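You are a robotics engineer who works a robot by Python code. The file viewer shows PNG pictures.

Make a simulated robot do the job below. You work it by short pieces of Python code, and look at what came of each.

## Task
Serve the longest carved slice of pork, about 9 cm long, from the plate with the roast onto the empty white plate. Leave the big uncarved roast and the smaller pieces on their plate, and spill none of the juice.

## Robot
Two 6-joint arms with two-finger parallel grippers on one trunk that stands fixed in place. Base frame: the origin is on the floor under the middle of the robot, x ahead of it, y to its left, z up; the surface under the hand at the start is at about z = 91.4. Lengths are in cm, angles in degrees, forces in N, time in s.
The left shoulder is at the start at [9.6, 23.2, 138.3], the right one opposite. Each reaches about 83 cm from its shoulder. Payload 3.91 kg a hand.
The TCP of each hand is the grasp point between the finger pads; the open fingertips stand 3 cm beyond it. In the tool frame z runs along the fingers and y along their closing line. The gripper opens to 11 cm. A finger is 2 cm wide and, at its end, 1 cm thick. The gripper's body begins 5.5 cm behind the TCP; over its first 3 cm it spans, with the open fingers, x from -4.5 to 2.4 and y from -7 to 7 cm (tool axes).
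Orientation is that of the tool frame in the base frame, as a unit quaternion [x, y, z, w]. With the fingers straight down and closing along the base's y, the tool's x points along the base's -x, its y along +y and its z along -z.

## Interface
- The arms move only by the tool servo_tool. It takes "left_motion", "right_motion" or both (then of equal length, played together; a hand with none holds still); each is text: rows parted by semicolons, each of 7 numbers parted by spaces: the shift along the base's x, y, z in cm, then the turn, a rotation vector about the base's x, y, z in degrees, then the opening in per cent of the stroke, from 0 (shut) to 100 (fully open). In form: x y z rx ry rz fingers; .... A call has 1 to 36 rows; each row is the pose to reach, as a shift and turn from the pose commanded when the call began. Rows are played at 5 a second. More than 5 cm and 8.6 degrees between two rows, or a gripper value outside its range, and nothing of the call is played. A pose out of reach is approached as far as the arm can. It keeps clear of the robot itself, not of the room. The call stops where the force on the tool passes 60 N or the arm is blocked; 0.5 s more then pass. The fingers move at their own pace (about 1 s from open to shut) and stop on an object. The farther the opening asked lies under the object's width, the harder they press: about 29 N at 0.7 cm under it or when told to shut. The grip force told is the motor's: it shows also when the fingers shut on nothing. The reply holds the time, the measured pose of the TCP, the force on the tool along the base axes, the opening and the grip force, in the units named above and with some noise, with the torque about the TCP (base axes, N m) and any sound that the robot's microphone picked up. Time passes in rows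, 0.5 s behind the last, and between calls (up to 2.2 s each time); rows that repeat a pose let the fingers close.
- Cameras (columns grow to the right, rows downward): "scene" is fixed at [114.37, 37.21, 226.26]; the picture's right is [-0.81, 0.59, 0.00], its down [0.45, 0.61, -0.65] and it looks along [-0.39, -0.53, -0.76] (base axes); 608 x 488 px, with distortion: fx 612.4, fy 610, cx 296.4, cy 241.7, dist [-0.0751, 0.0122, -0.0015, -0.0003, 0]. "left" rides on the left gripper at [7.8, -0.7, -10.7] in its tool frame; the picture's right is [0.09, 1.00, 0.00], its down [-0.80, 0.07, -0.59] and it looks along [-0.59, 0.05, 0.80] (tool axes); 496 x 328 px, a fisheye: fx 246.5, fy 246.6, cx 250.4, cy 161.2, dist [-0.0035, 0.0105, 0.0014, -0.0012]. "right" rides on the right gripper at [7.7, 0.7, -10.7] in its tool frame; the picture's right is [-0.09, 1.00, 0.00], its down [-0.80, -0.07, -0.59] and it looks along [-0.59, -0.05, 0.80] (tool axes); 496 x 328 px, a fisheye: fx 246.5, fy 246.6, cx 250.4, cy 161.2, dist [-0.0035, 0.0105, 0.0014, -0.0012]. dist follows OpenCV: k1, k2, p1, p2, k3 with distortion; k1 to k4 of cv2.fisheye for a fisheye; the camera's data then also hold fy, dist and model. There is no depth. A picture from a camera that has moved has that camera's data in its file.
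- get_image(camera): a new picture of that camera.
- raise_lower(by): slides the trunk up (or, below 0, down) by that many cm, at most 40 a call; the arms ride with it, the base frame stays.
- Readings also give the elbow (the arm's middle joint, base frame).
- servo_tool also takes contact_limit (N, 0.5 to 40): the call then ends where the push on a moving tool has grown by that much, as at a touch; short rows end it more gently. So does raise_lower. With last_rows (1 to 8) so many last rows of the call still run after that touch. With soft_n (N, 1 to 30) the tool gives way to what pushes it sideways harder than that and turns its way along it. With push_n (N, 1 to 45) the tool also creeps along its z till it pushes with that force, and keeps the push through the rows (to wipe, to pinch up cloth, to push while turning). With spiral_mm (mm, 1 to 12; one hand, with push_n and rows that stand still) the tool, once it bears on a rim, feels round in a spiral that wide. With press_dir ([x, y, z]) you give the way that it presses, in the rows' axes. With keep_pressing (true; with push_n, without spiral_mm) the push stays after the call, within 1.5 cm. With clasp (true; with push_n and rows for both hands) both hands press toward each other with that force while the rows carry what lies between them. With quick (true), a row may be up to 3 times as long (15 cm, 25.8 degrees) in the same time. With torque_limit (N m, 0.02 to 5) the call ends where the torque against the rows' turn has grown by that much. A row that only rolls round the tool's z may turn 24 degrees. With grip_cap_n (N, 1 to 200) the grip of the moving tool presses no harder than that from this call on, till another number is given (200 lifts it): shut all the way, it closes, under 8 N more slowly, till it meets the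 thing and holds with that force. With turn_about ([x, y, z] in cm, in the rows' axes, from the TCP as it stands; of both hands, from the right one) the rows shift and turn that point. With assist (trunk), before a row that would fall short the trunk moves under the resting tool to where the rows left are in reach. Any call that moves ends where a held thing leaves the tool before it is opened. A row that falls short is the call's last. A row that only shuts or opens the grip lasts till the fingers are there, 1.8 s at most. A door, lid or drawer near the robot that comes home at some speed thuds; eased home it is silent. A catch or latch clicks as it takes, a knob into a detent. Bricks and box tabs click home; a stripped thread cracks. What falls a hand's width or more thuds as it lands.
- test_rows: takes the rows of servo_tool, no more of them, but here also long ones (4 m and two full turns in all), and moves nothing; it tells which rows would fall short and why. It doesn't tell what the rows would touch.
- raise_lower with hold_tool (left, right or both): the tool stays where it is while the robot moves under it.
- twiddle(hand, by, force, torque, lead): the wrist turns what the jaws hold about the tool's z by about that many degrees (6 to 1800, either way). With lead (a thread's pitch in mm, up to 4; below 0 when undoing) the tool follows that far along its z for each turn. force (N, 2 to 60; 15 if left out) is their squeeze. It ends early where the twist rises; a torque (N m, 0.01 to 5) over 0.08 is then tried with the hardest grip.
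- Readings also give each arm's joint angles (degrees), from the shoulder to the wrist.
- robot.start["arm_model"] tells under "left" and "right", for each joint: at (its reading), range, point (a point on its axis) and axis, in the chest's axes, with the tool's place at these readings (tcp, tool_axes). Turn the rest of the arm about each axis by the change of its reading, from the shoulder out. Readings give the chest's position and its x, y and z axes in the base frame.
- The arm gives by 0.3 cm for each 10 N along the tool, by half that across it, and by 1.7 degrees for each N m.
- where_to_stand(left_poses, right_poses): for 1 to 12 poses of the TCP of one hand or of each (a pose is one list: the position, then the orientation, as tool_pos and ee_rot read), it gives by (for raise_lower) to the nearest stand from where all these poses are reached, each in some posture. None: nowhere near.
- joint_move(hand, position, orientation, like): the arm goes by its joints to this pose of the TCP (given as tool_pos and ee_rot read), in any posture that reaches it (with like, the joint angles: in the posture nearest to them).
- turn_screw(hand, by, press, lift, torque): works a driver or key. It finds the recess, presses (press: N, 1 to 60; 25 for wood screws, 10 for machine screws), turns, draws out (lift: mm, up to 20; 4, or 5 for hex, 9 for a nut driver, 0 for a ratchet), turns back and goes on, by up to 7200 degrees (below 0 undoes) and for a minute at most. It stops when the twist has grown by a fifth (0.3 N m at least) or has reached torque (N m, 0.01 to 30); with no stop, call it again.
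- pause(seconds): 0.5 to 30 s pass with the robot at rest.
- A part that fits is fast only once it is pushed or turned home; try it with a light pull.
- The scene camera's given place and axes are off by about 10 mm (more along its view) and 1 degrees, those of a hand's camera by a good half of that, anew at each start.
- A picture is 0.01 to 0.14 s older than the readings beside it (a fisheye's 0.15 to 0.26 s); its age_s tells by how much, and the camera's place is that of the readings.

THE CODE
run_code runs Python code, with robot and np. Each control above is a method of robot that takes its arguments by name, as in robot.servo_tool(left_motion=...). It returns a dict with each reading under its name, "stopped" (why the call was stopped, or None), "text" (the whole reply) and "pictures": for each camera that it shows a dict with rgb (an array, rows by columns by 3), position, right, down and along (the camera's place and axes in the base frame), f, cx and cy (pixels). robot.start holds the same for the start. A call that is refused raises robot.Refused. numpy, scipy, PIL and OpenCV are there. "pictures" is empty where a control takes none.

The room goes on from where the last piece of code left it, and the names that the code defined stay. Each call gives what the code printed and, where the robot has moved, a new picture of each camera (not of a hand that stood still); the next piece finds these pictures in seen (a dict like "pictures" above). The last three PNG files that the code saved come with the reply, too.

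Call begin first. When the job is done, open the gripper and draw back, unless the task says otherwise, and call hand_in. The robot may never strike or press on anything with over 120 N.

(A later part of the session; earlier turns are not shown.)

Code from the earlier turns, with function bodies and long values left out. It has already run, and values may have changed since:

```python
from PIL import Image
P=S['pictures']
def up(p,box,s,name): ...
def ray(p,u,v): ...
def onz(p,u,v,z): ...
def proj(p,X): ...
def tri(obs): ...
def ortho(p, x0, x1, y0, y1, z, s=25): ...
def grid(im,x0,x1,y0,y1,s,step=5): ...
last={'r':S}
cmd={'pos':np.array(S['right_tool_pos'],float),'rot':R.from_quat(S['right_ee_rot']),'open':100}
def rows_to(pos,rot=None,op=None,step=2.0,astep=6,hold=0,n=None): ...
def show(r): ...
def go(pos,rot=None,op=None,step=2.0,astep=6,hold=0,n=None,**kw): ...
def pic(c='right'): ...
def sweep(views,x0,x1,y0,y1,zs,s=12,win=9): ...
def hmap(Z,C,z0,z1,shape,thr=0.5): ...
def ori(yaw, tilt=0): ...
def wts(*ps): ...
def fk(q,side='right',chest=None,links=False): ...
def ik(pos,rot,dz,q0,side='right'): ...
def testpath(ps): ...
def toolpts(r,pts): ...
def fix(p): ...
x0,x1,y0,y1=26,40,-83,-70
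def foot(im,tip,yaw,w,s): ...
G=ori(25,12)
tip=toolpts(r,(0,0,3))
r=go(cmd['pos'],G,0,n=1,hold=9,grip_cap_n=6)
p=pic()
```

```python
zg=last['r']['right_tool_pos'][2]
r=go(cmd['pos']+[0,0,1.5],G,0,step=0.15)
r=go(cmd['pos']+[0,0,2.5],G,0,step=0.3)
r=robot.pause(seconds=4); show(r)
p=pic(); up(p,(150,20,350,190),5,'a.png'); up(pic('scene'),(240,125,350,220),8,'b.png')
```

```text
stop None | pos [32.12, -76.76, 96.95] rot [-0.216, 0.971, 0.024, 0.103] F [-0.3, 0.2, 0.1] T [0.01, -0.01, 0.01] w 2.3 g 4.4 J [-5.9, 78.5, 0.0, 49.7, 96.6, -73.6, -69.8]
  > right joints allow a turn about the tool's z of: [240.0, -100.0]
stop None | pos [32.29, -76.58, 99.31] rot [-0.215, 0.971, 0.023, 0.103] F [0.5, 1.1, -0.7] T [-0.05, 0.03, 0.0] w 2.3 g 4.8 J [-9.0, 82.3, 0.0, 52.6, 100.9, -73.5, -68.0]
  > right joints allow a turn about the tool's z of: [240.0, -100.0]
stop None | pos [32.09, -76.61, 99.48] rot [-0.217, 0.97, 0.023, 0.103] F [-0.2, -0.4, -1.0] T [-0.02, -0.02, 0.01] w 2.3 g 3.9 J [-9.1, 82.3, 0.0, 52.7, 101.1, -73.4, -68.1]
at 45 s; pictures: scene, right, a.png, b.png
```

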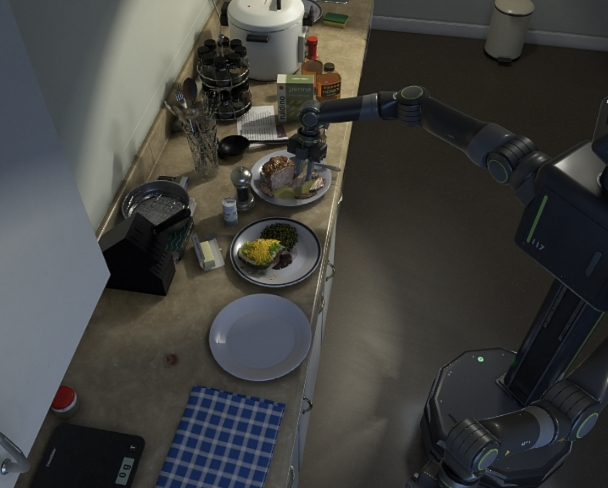

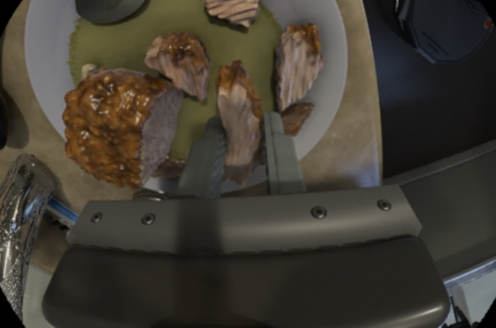

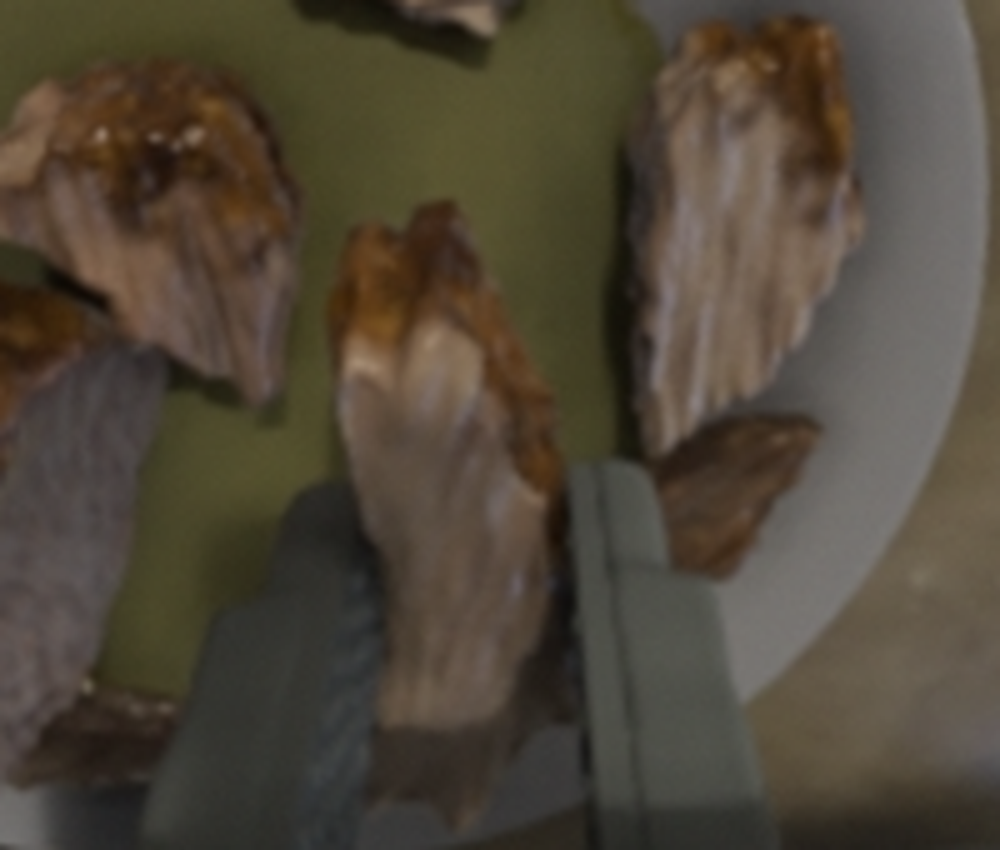

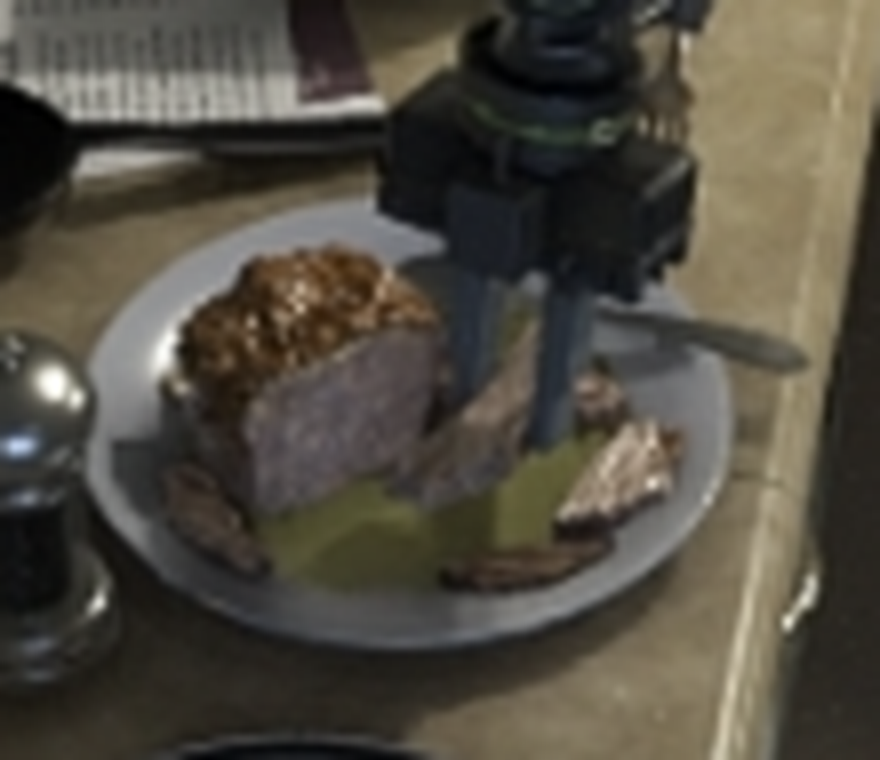

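```python
r=robot.pause(seconds=4)
r=go((32.3,-76.7,104.5),G,0,step=0.6)
txt,*_=rows_to((50,-55,105),ori(8,12),0,step=1.2)
print(robot.test_rows(right_motion=txt)['text'])
r=go((34,-74.5,105),ori(23,12),0,step=0.6)
r=go((50,-55,105),ori(8,12),0,step=1.2,hold=1)
p=pic(); up(p,(150,20,350,190),5,'a.png')
```

```text
stop None | pos [32.22, -76.75, 104.57] rot [-0.217, 0.97, 0.023, 0.103] F [0.7, 0.1, -0.6] T [-0.02, 0.02, -0.01] w 2.3 g 5.0 J [-14.7, 89.9, 0.0, 55.3, 110.0, -73.4, -67.1]
  > right joints allow a turn about the tool's z of: [240.0, -100.0]
every row is in reach
stop None | pos [33.83, -74.48, 104.79] rot [-0.197, 0.975, 0.02, 0.104] F [0.2, 0.5, -1.3] T [-0.02, -0.02, -0.01] w 2.3 g 4.6 J [-17.7, 92.3, 0.0, 62.1, 111.5, -69.4, -59.4]
  > right joints allow a turn about the tool's z of: [230.0, -110.0]
stop None | pos [49.9, -54.82, 105.01] rot [-0.069, 0.992, 0.006, 0.106] F [0.1, 0.3, -0.4] T [0.03, 0.0, -0.02] w 2.31 g 4.9 J [18.2, 65.3, 0.0, 88.5, 66.2, -94.5, -4.6]
  > right joints allow a turn about the tool's z of: [170.0, -160.0]
at 58 s; pictures: scene, right, a.png
```

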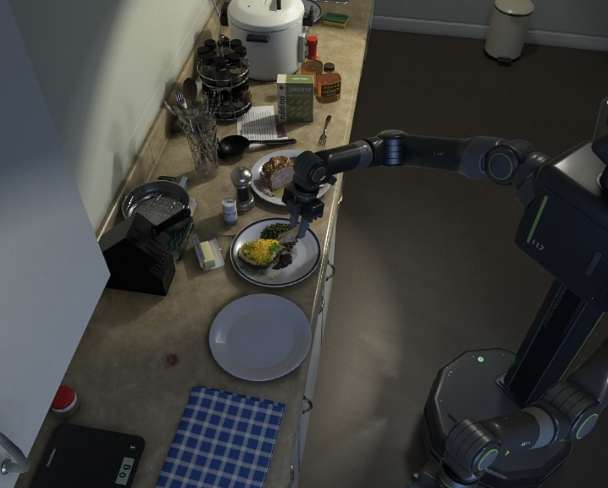

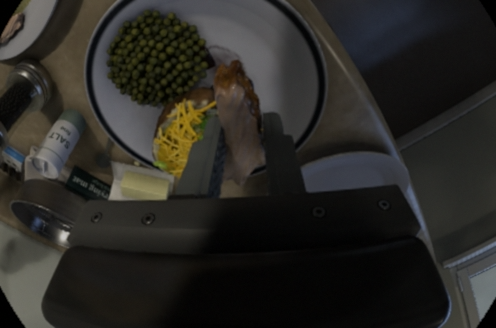

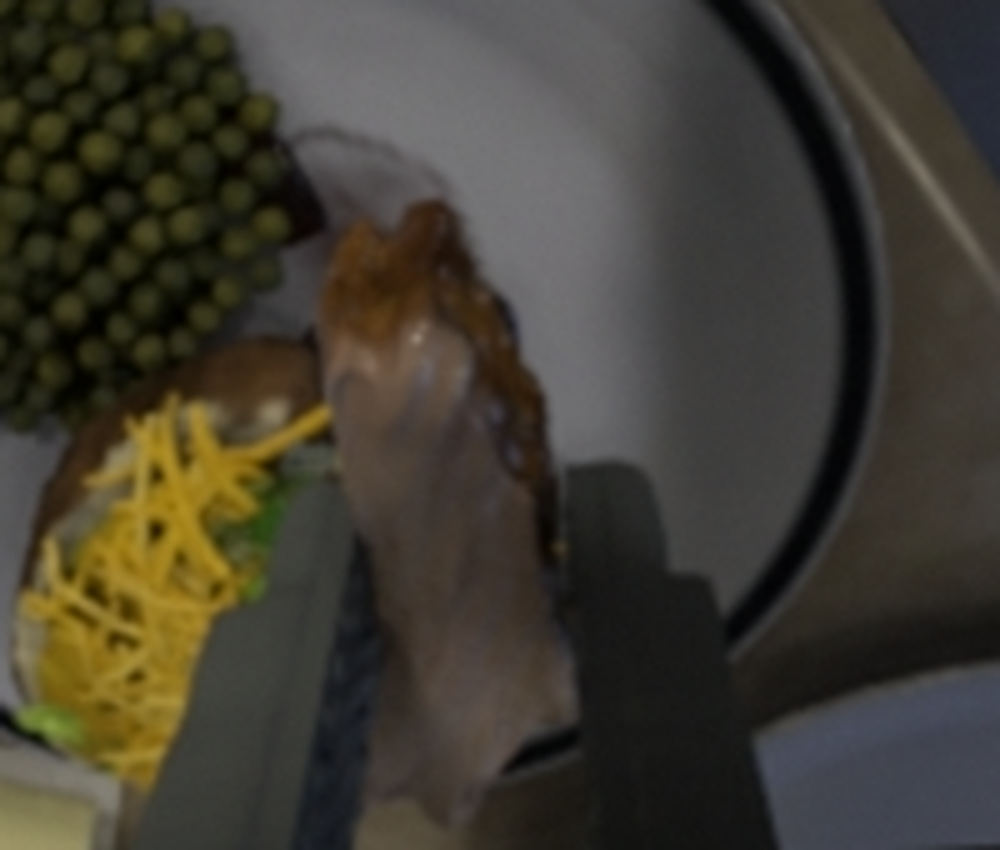

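```python
GP=ori(-12,12)
r=go((65,-43.5,105),ori(-6,12),0,step=1.2)
r=go((72,-38.3,102),GP,0,step=0.9,hold=2)
p=pic(); up(p,(150,20,350,190),5,'a.png')
print(toolpts(r,(0,0,3)),r['chest position'])
Image.fromarray(grid(ortho(fix(p),56,92,-56,-20,92.5,24),56,92,-56,-20,24)).save('b.png')
```

```text
stop None | pos [64.81, -43.38, 105.05] rot [0.053, 0.993, -0.008, 0.107] F [0.4, -0.5, 0.1] T [0.02, -0.02, 0.01] w 2.31 g 4.3 J [45.2, 36.3, 0.0, 70.3, 31.8, -105.2, 4.7]
  > right joints allow a turn about the tool's z of: [160.0, -170.0]
stop None | pos [71.88, -38.22, 101.91] rot [0.105, 0.989, -0.009, 0.104] F [0.4, -0.1, -1.2] T [0.01, 0.01, 0.03] w 2.31 g 4.8 J [56.2, 26.1, 0.0, 48.0, 19.9, -93.8, 7.7]
  > right joints allow a turn about the tool's z of: [160.0, -180.0]
[ 72.49 -38.34  98.98] [0.73, -0.03, 129.06]
at 65 s; pictures: scene, right, a.png, b.png
```

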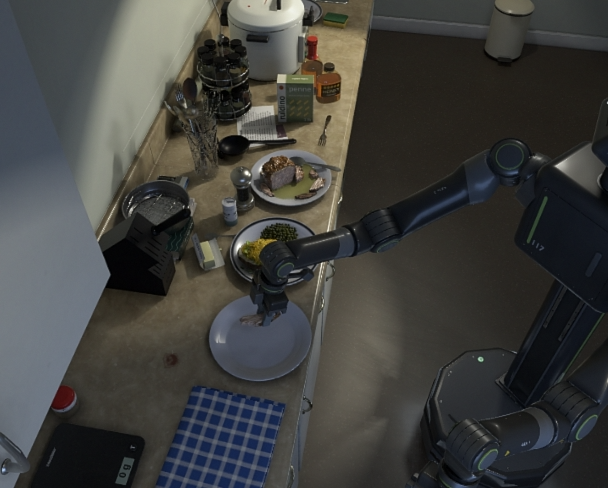

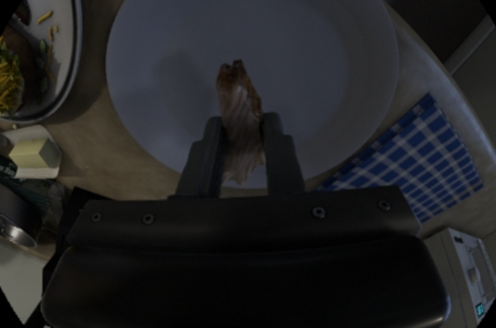

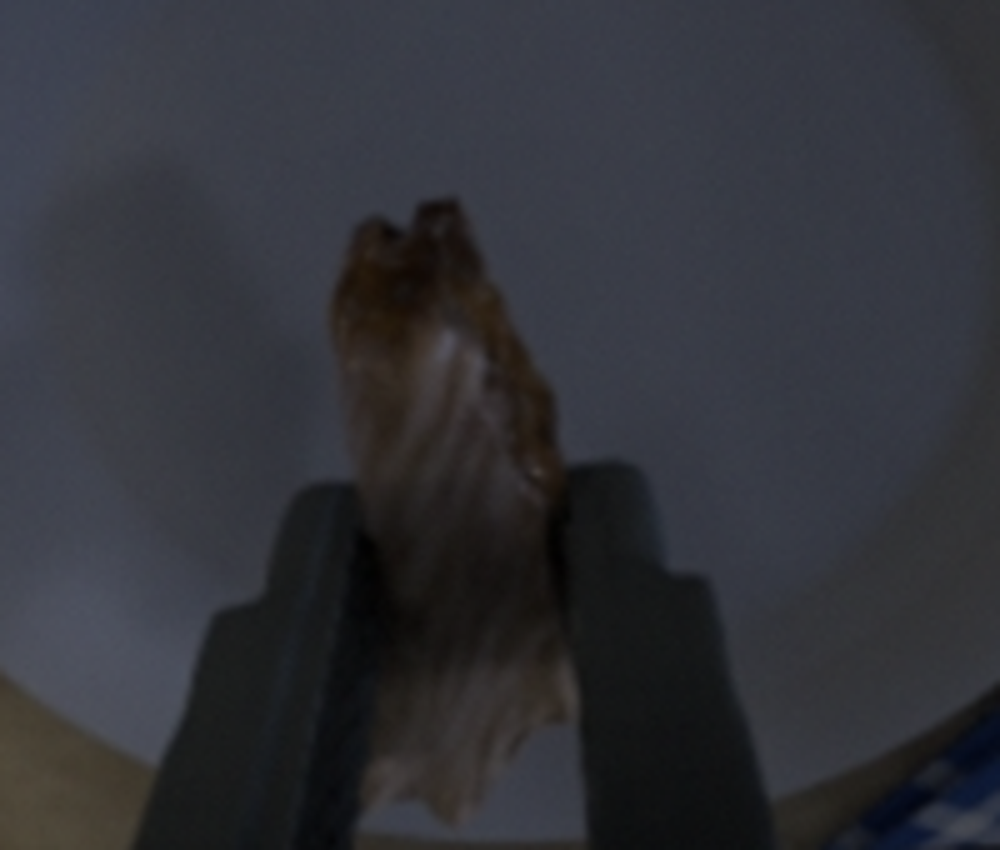

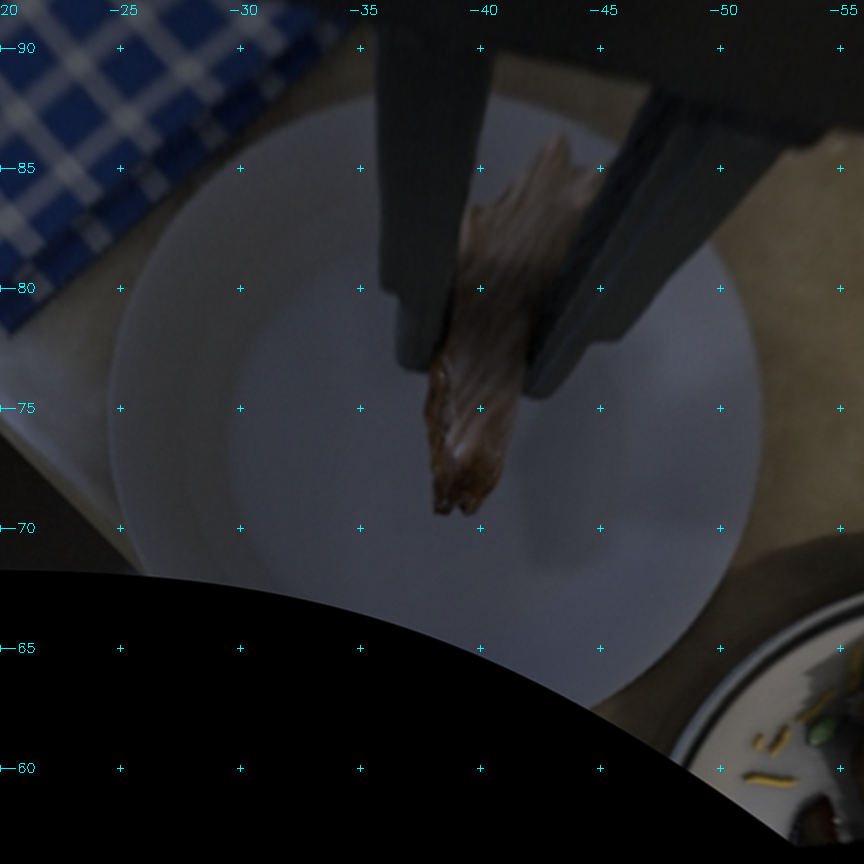

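```python
r=go((72.7,-38.1,97.2),GP,0,step=0.6,hold=2,contact_limit=3)
if not r['stopped']:
    r=go((72.7,-38.1,95.0),GP,0,step=0.1,hold=2,contact_limit=1.5)
r=robot.pause(seconds=1); show(r)
p=pic(); 
def bright(p,g=2.0):
    q=dict(p); q['rgb']=np.clip(p['rgb'].astype(float)*g,0,255).astype(np.uint8); return q
up(bright(p),(150,20,350,190),5,'a.png'); up(bright(pic('scene'),1.5),(200,270,330,390),7,'b.png')
```

```text
stop None | pos [72.77, -38.07, 97.13] rot [0.105, 0.989, -0.009, 0.104] F [-0.3, 0.4, -0.6] T [0.03, -0.04, -0.01] w 2.31 g 5.0 J [56.6, 24.2, 0.0, 38.3, 18.6, -84.6, 5.8]
  > right joints allow a turn about the tool's z of: [160.0, -170.0]
stop stopped in row 19 (right hand): the force on the tool changed by as much as was asked; the commanded pose now lies on the row's line, as far along as the tool got | pos [72.51, -38.02, 95.7] rot [0.105, 0.989, -0.009, 0.104] F [-0.2, 0.5, 0.7] T [0.0, 0.01, 0.01] w 2.31 g 4.8 J [56.1, 23.7, 0.0, 36.5, 18.4, -82.3, 5.5]
  > right joints allow a turn about the tool's z of: [160.0, -170.0]
  > stopped in row 19 (right hand): the force on the tool changed by as much as was asked; the commanded pose now lies on the row's line, as far along as the tool got
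stop None | pos [72.5, -38.03, 95.7] rot [0.105, 0.989, -0.009, 0.104] F [-0.3, -0.1, 0.7] T [-0.03, -0.01, 0.01] w 2.31 g 4.8 J [56.1, 23.7, 0.0, 36.5, 18.4, -82.3, 5.5]
at 73 s; pictures: scene, right, a.png, b.png
```

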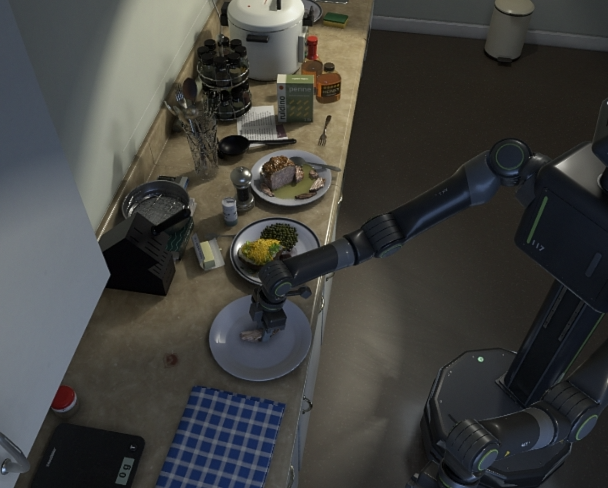

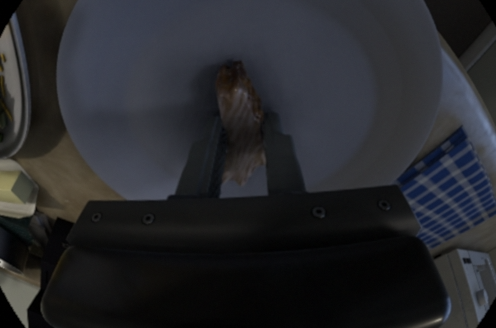

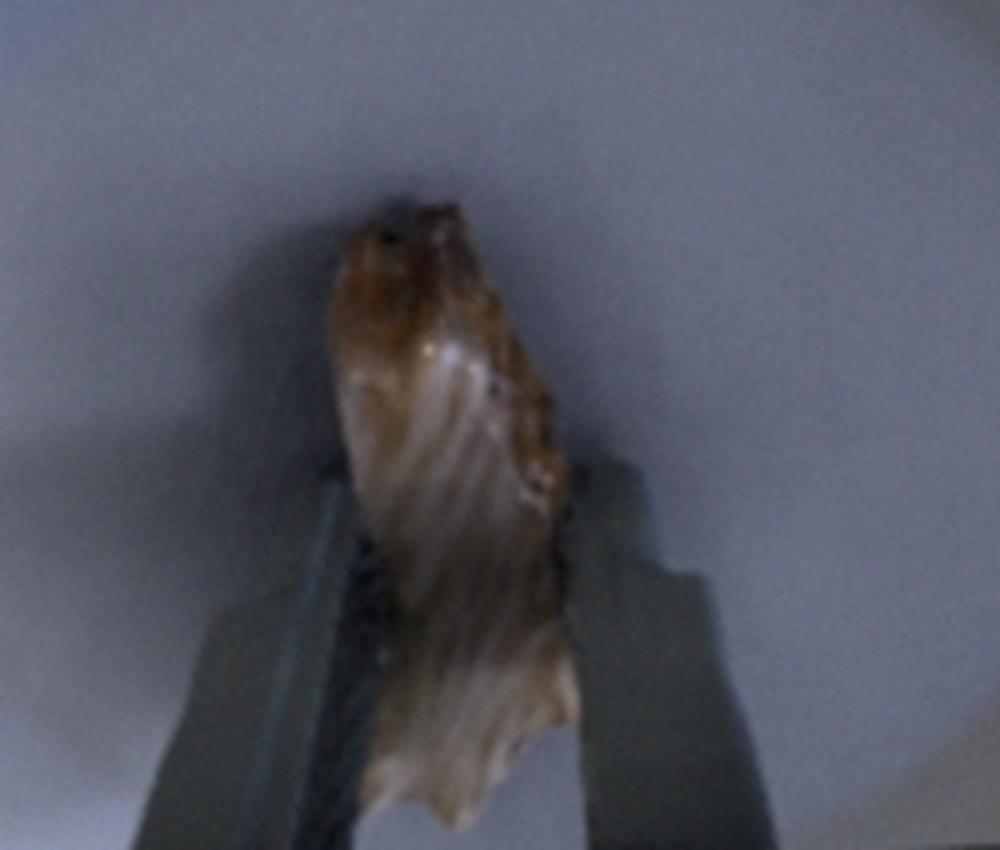

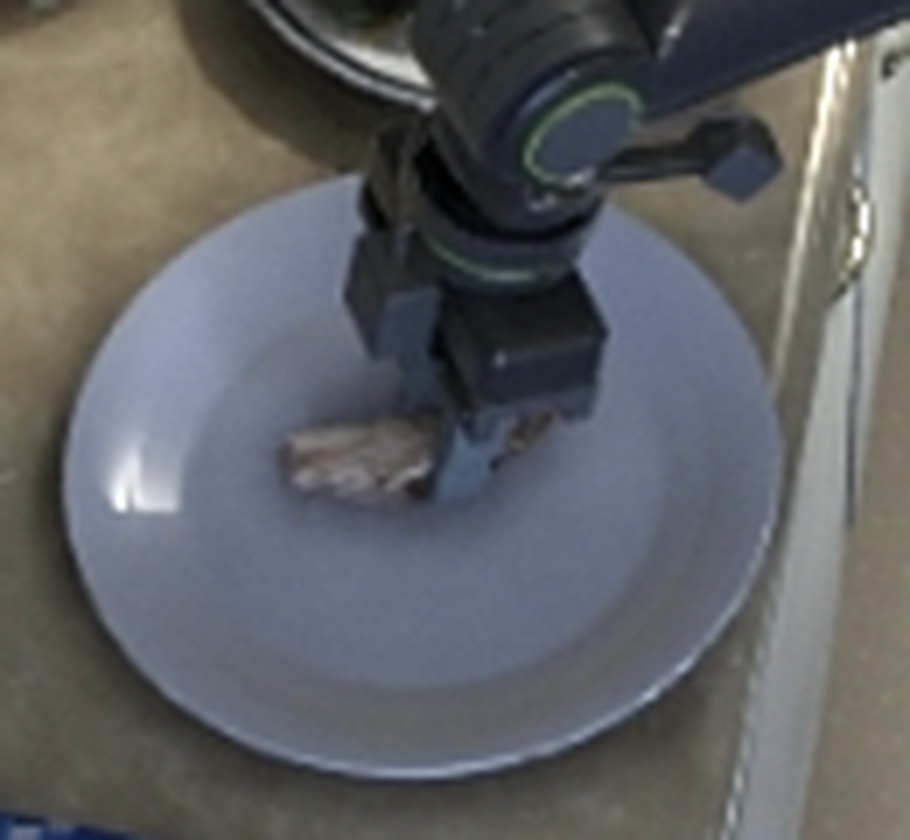

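```python
r=robot.servo_tool(right_motion='; '.join('0 0 0 0 0 0 %d'%o for o in (24,28,33,39,45,45,45))); show(r); cmd['open']=45
r=go(cmd['pos']+[-0.3,0,3],GP,45,step=0.4)
r=go((68,-38,108),GP,45,step=1.2,hold=2)
p=pic(); up(bright(p),(130,0,370,200),4,'a.png'); up(bright(pic('scene'),1.5),(200,270,330,390),7,'b.png')
```

```text
stop None | pos [72.51, -38.02, 95.69] rot [0.104, 0.989, -0.01, 0.104] F [-0.5, -0.9, -0.3] T [0.03, 0.02, 0.04] w 4.93 g 0.0 J [56.2, 23.7, 0.0, 36.3, 18.3, -82.3, 5.5]
  > right joints allow a turn about the tool's z of: [160.0, -170.0]
stop None | pos [72.37, -37.93, 98.75] rot [0.103, 0.989, -0.016, 0.102] F [0.9, -1.1, 0.8] T [0.04, 0.0, 0.02] w 4.93 g 0.0 J [56.2, 24.5, 0.0, 42.1, 18.3, -88.2, 6.6]
  > right joints allow a turn about the tool's z of: [160.0, -170.0]
stop None | pos [68.16, -38.03, 107.94] rot [0.103, 0.989, -0.015, 0.102] F [0.5, 1.3, 0.3] T [0.0, 0.0, 0.04] w 4.93 g 0.1 J [53.1, 29.2, 0.0, 65.9, 23.4, -108.5, 11.9]
  > right joints allow a turn about the tool's z of: [160.0, -180.0]
at 80 s; pictures: scene, right, a.png, b.png
```

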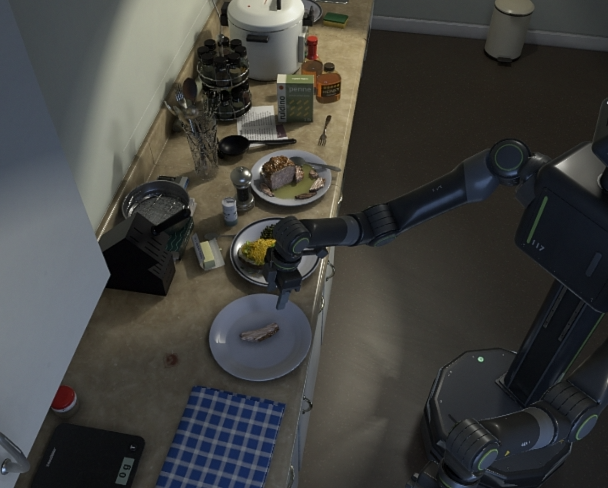

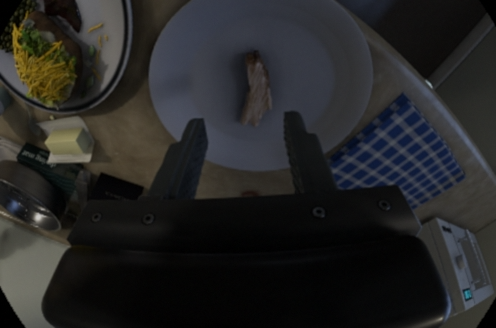

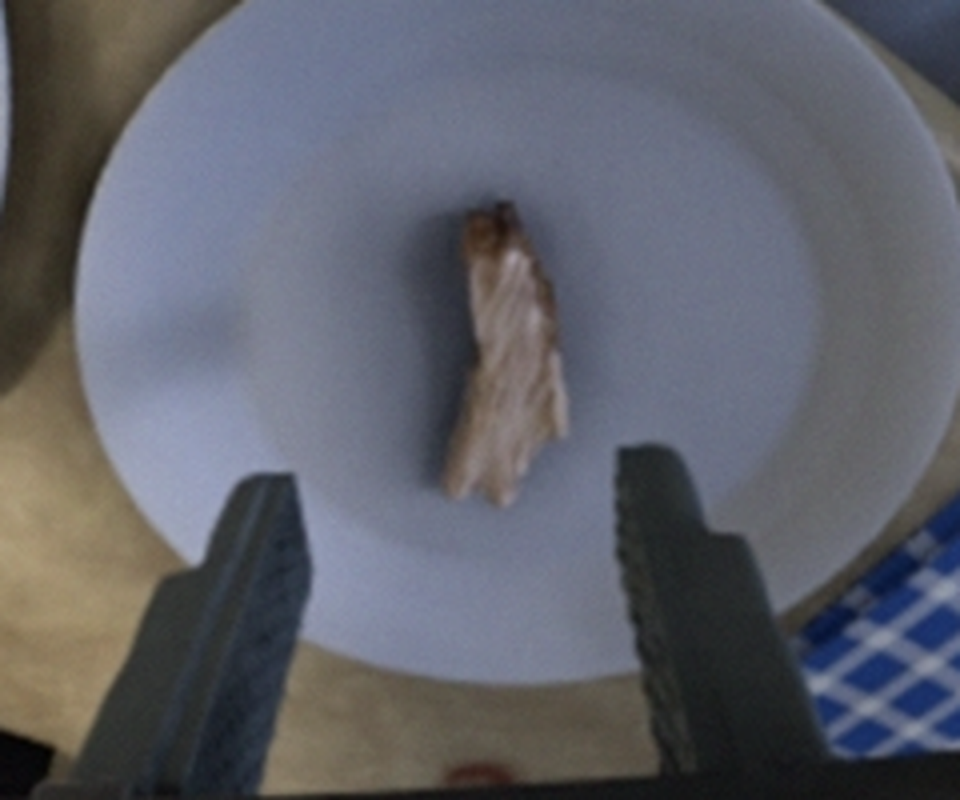

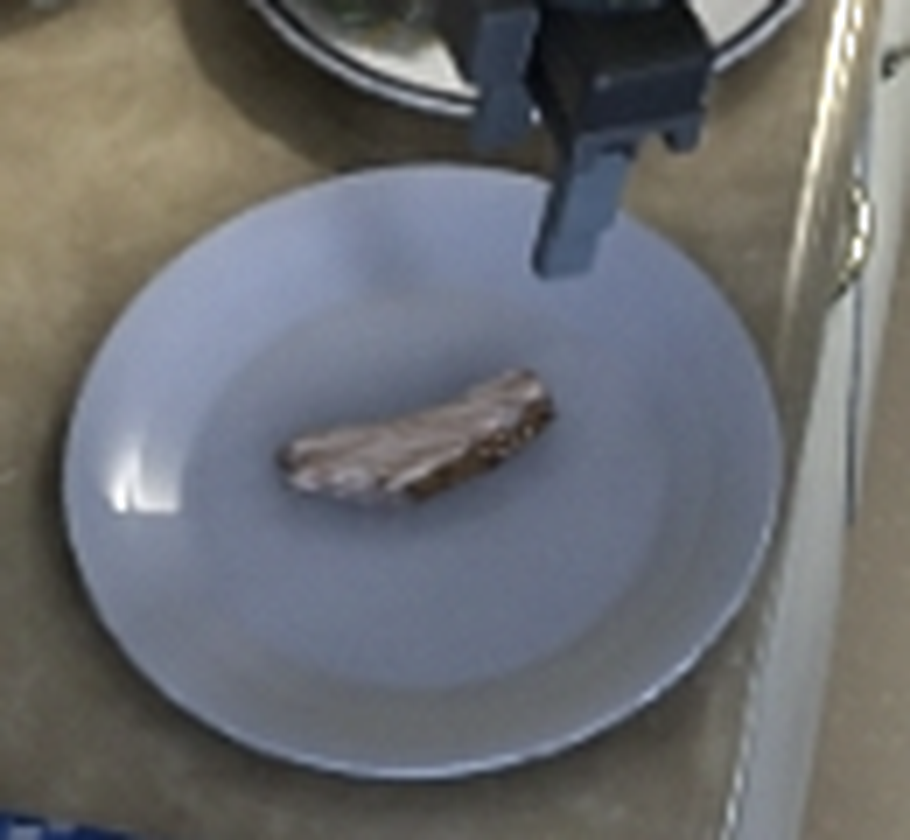

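```python
a=onz(fix(p),130+500/4,205/4,93);b=onz(fix(p),130+490/4,503/4,93);print('length',np.linalg.norm(a-b))
txt,*_=rows_to((52,-55,112),ori(0,12),100,step=2.5)
print(robot.test_rows(right_motion=txt)['text'])
r=go((52,-55,112),ori(0,12),100,step=2.5,hold=1); p1=pic()
r=go((38,-70,112),ori(0,0),100,step=2.5,hold=2); p2=pic()
up(bright(p1,1.5),(0,0,496,220),3,'a.png'); up(bright(p2,1.5),(0,0,496,220),3,'b.png')
```

```text
length 10.076021952754163
every row is in reach
stop None | pos [52.13, -54.72, 111.99] rot [0.001, 0.994, -0.004, 0.105] F [-0.3, -0.6, -0.5] T [0.0, -0.02, 0.02] w 11.0 g 0.1 J [29.2, 65.9, 0.0, 86.3, 64.7, -104.4, 3.6]
  > right joints allow a turn about the tool's z of: [170.0, -170.0]
stop None | pos [38.3, -70.0, 111.79] rot [-0.001, 1.0, -0.003, 0.002] F [0.7, 0.1, -0.3] T [0.02, -0.01, -0.03] w 11.0 g 0.1 J [4.5, 89.8, 0.0, 70.1, 88.1, -93.5, -19.0]
  > right joints allow a turn about the tool's z of: [190.0, -150.0]
at 86 s; pictures: scene, right, a.png, b.png
```

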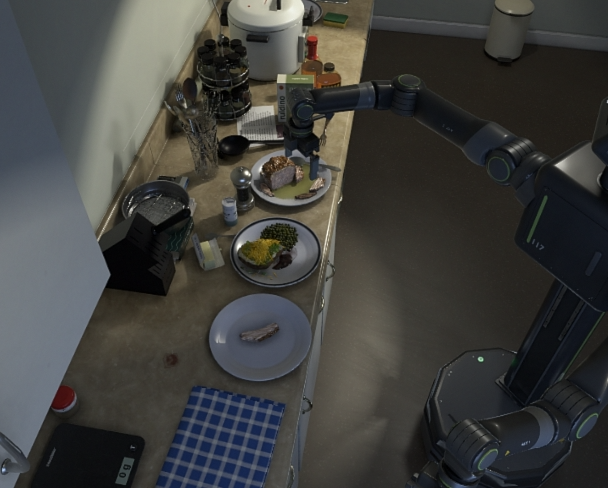

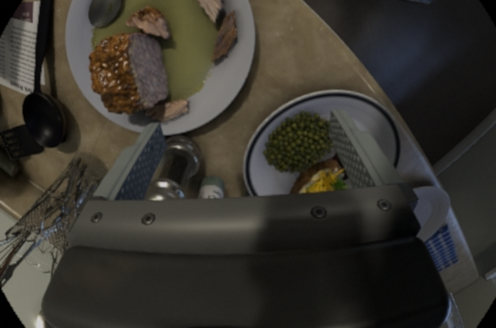

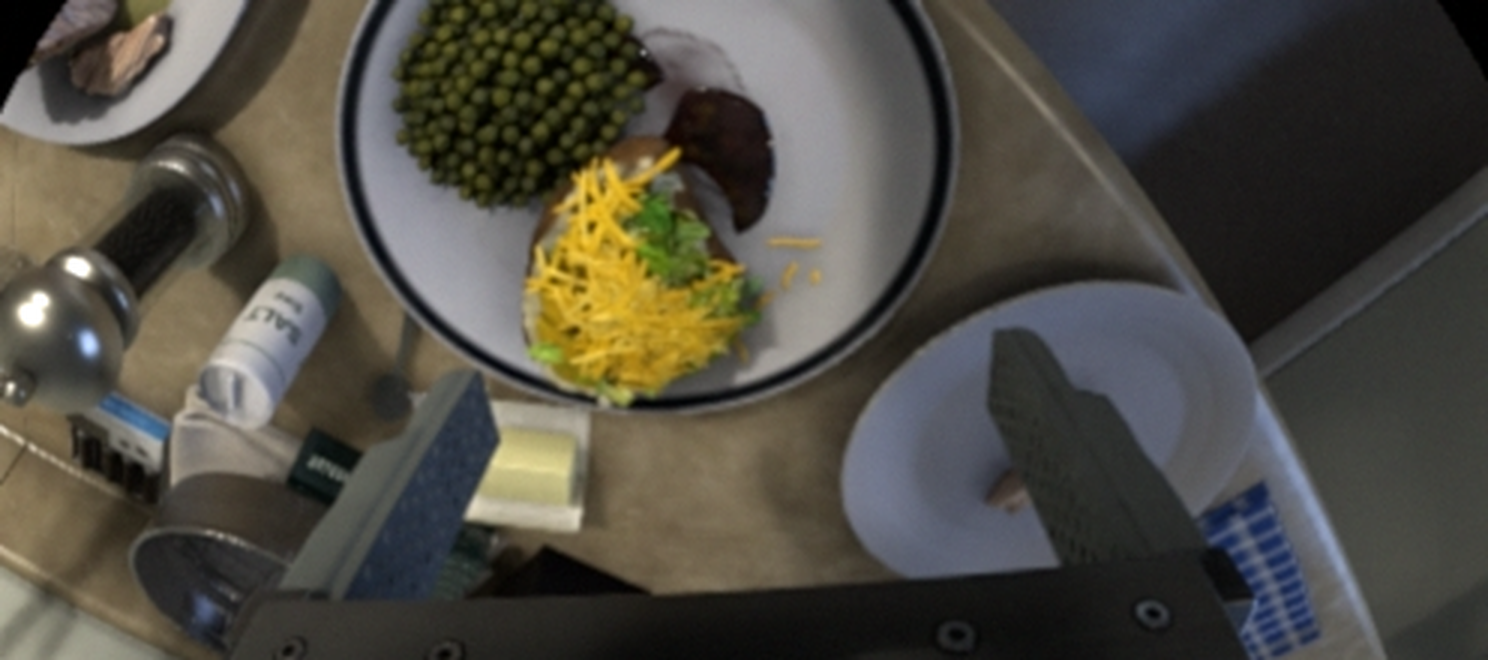

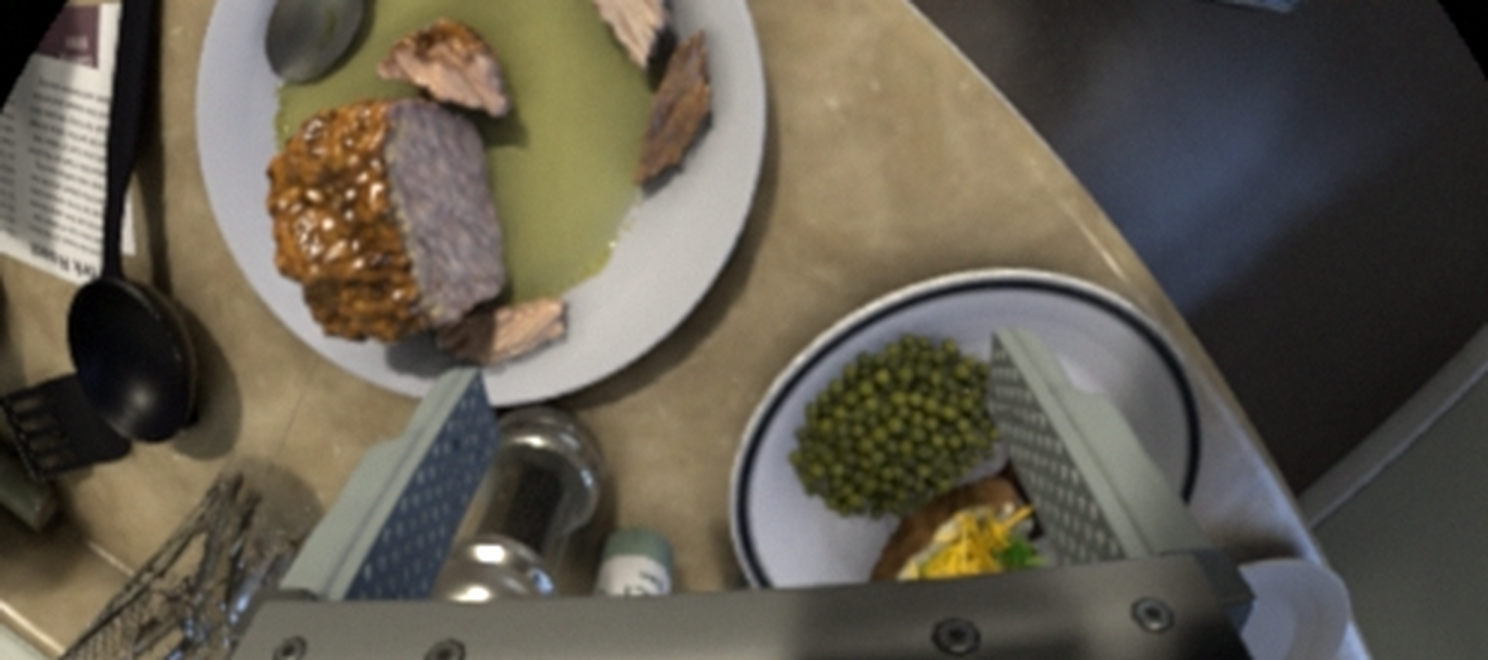

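```python
tgt=(42,-50,114)
txt,*_=rows_to(tgt,ori(0,10),100,step=2.5)
t=robot.test_rows(right_motion=txt)['text'];print(t)
if 'short' not in t: r=go(tgt,ori(0,10),100,step=2.5,hold=2)
robot.pause(seconds=2)
s1=pic('scene')
box=(170,110,370,390)
A=[Image.fromarray(bright(q,1.3)['rgb']).crop(box).resize((800,1120),Image.LANCZOS) for q in (P['scene'],s1)]
Image.fromarray(np.hstack([np.array(x) for x in A])).save('a.png')
```

```text
every row is in reach
stop None | pos [41.96, -49.94, 113.67] rot [0.001, 0.996, 0.0, 0.086] F [0.3, -0.5, -0.6] T [-0.02, -0.02, 0.02] w 11.0 g 0.2 J [2.6, 94.3, 0.0, 110.6, 91.1, -81.4, 21.5]
  > right joints allow a turn about the tool's z of: [150.0, -190.0]
at 91 s; pictures: scene, right, a.png
```

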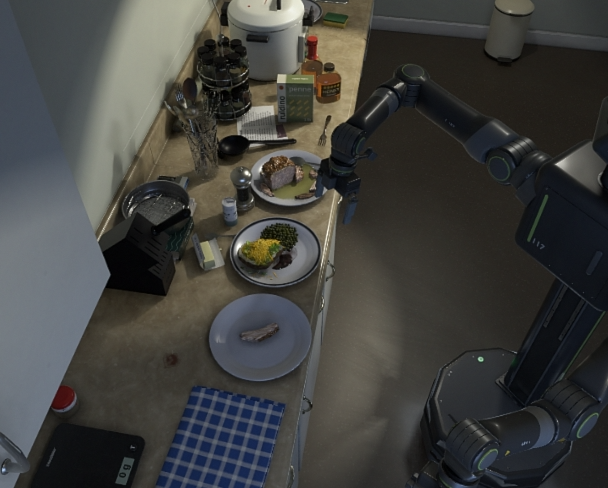

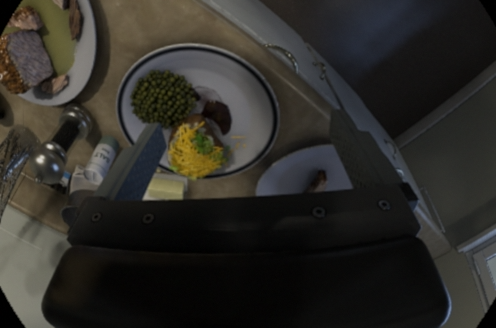

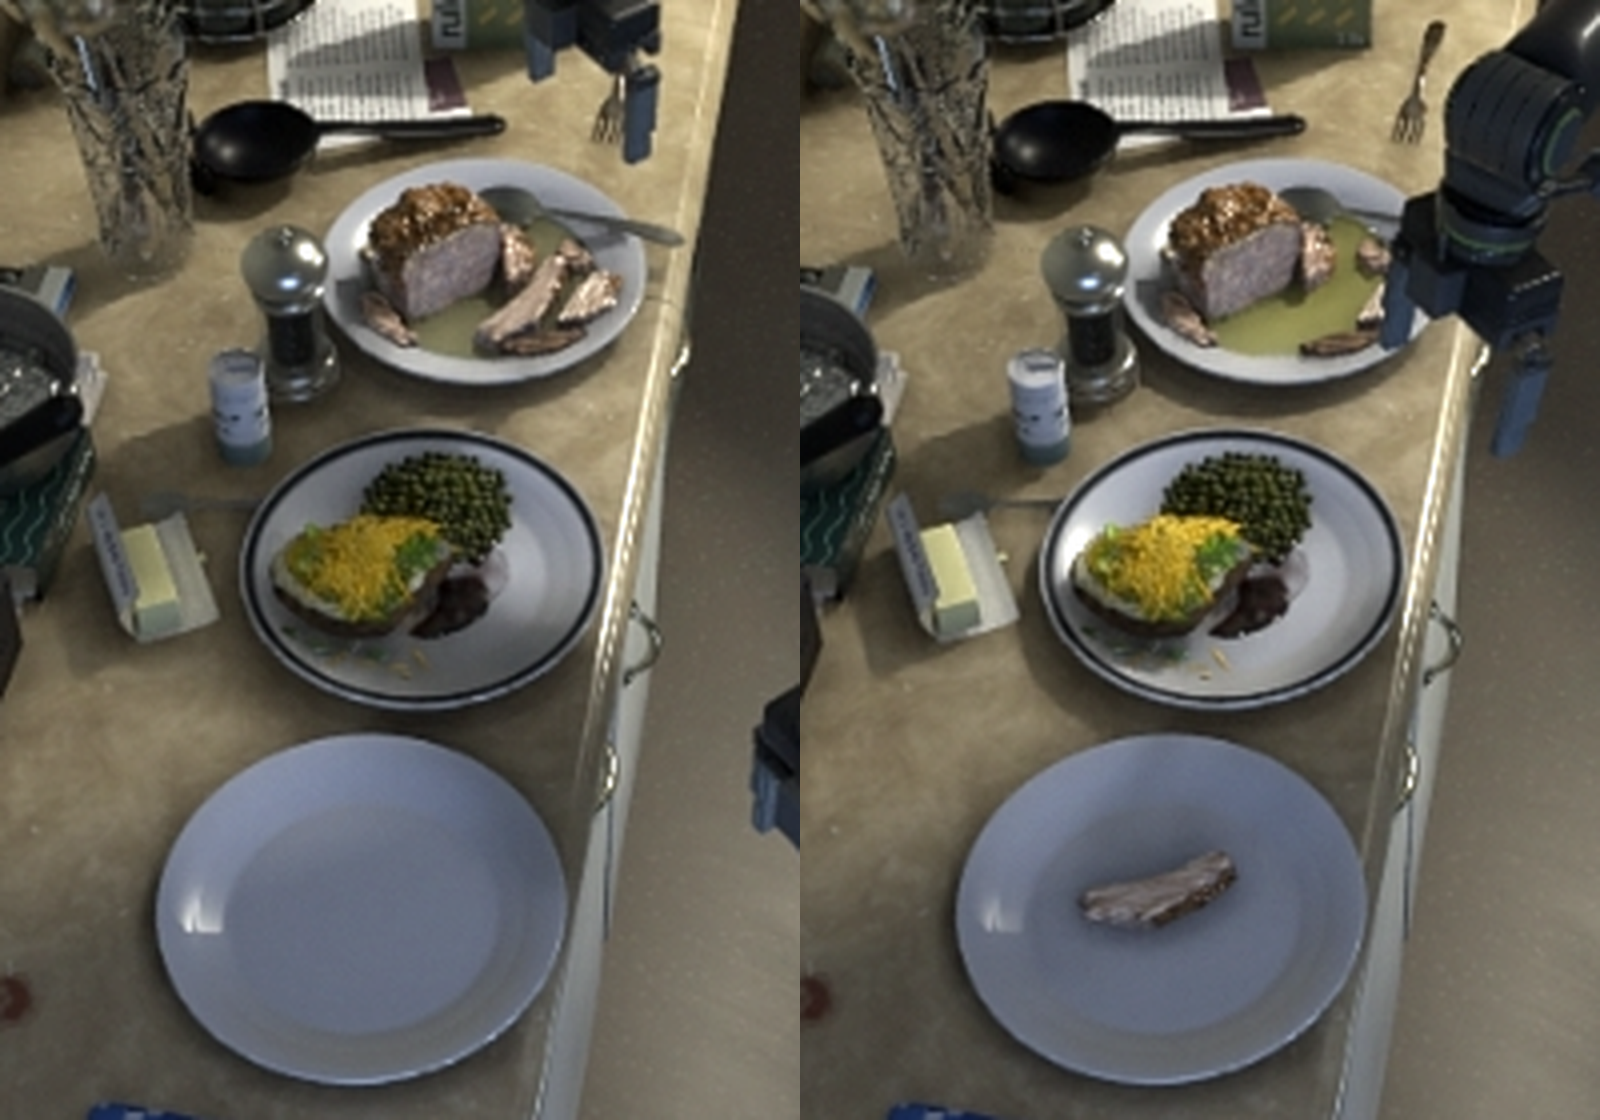

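Request:
hand_in()

```text
Handed in.
```

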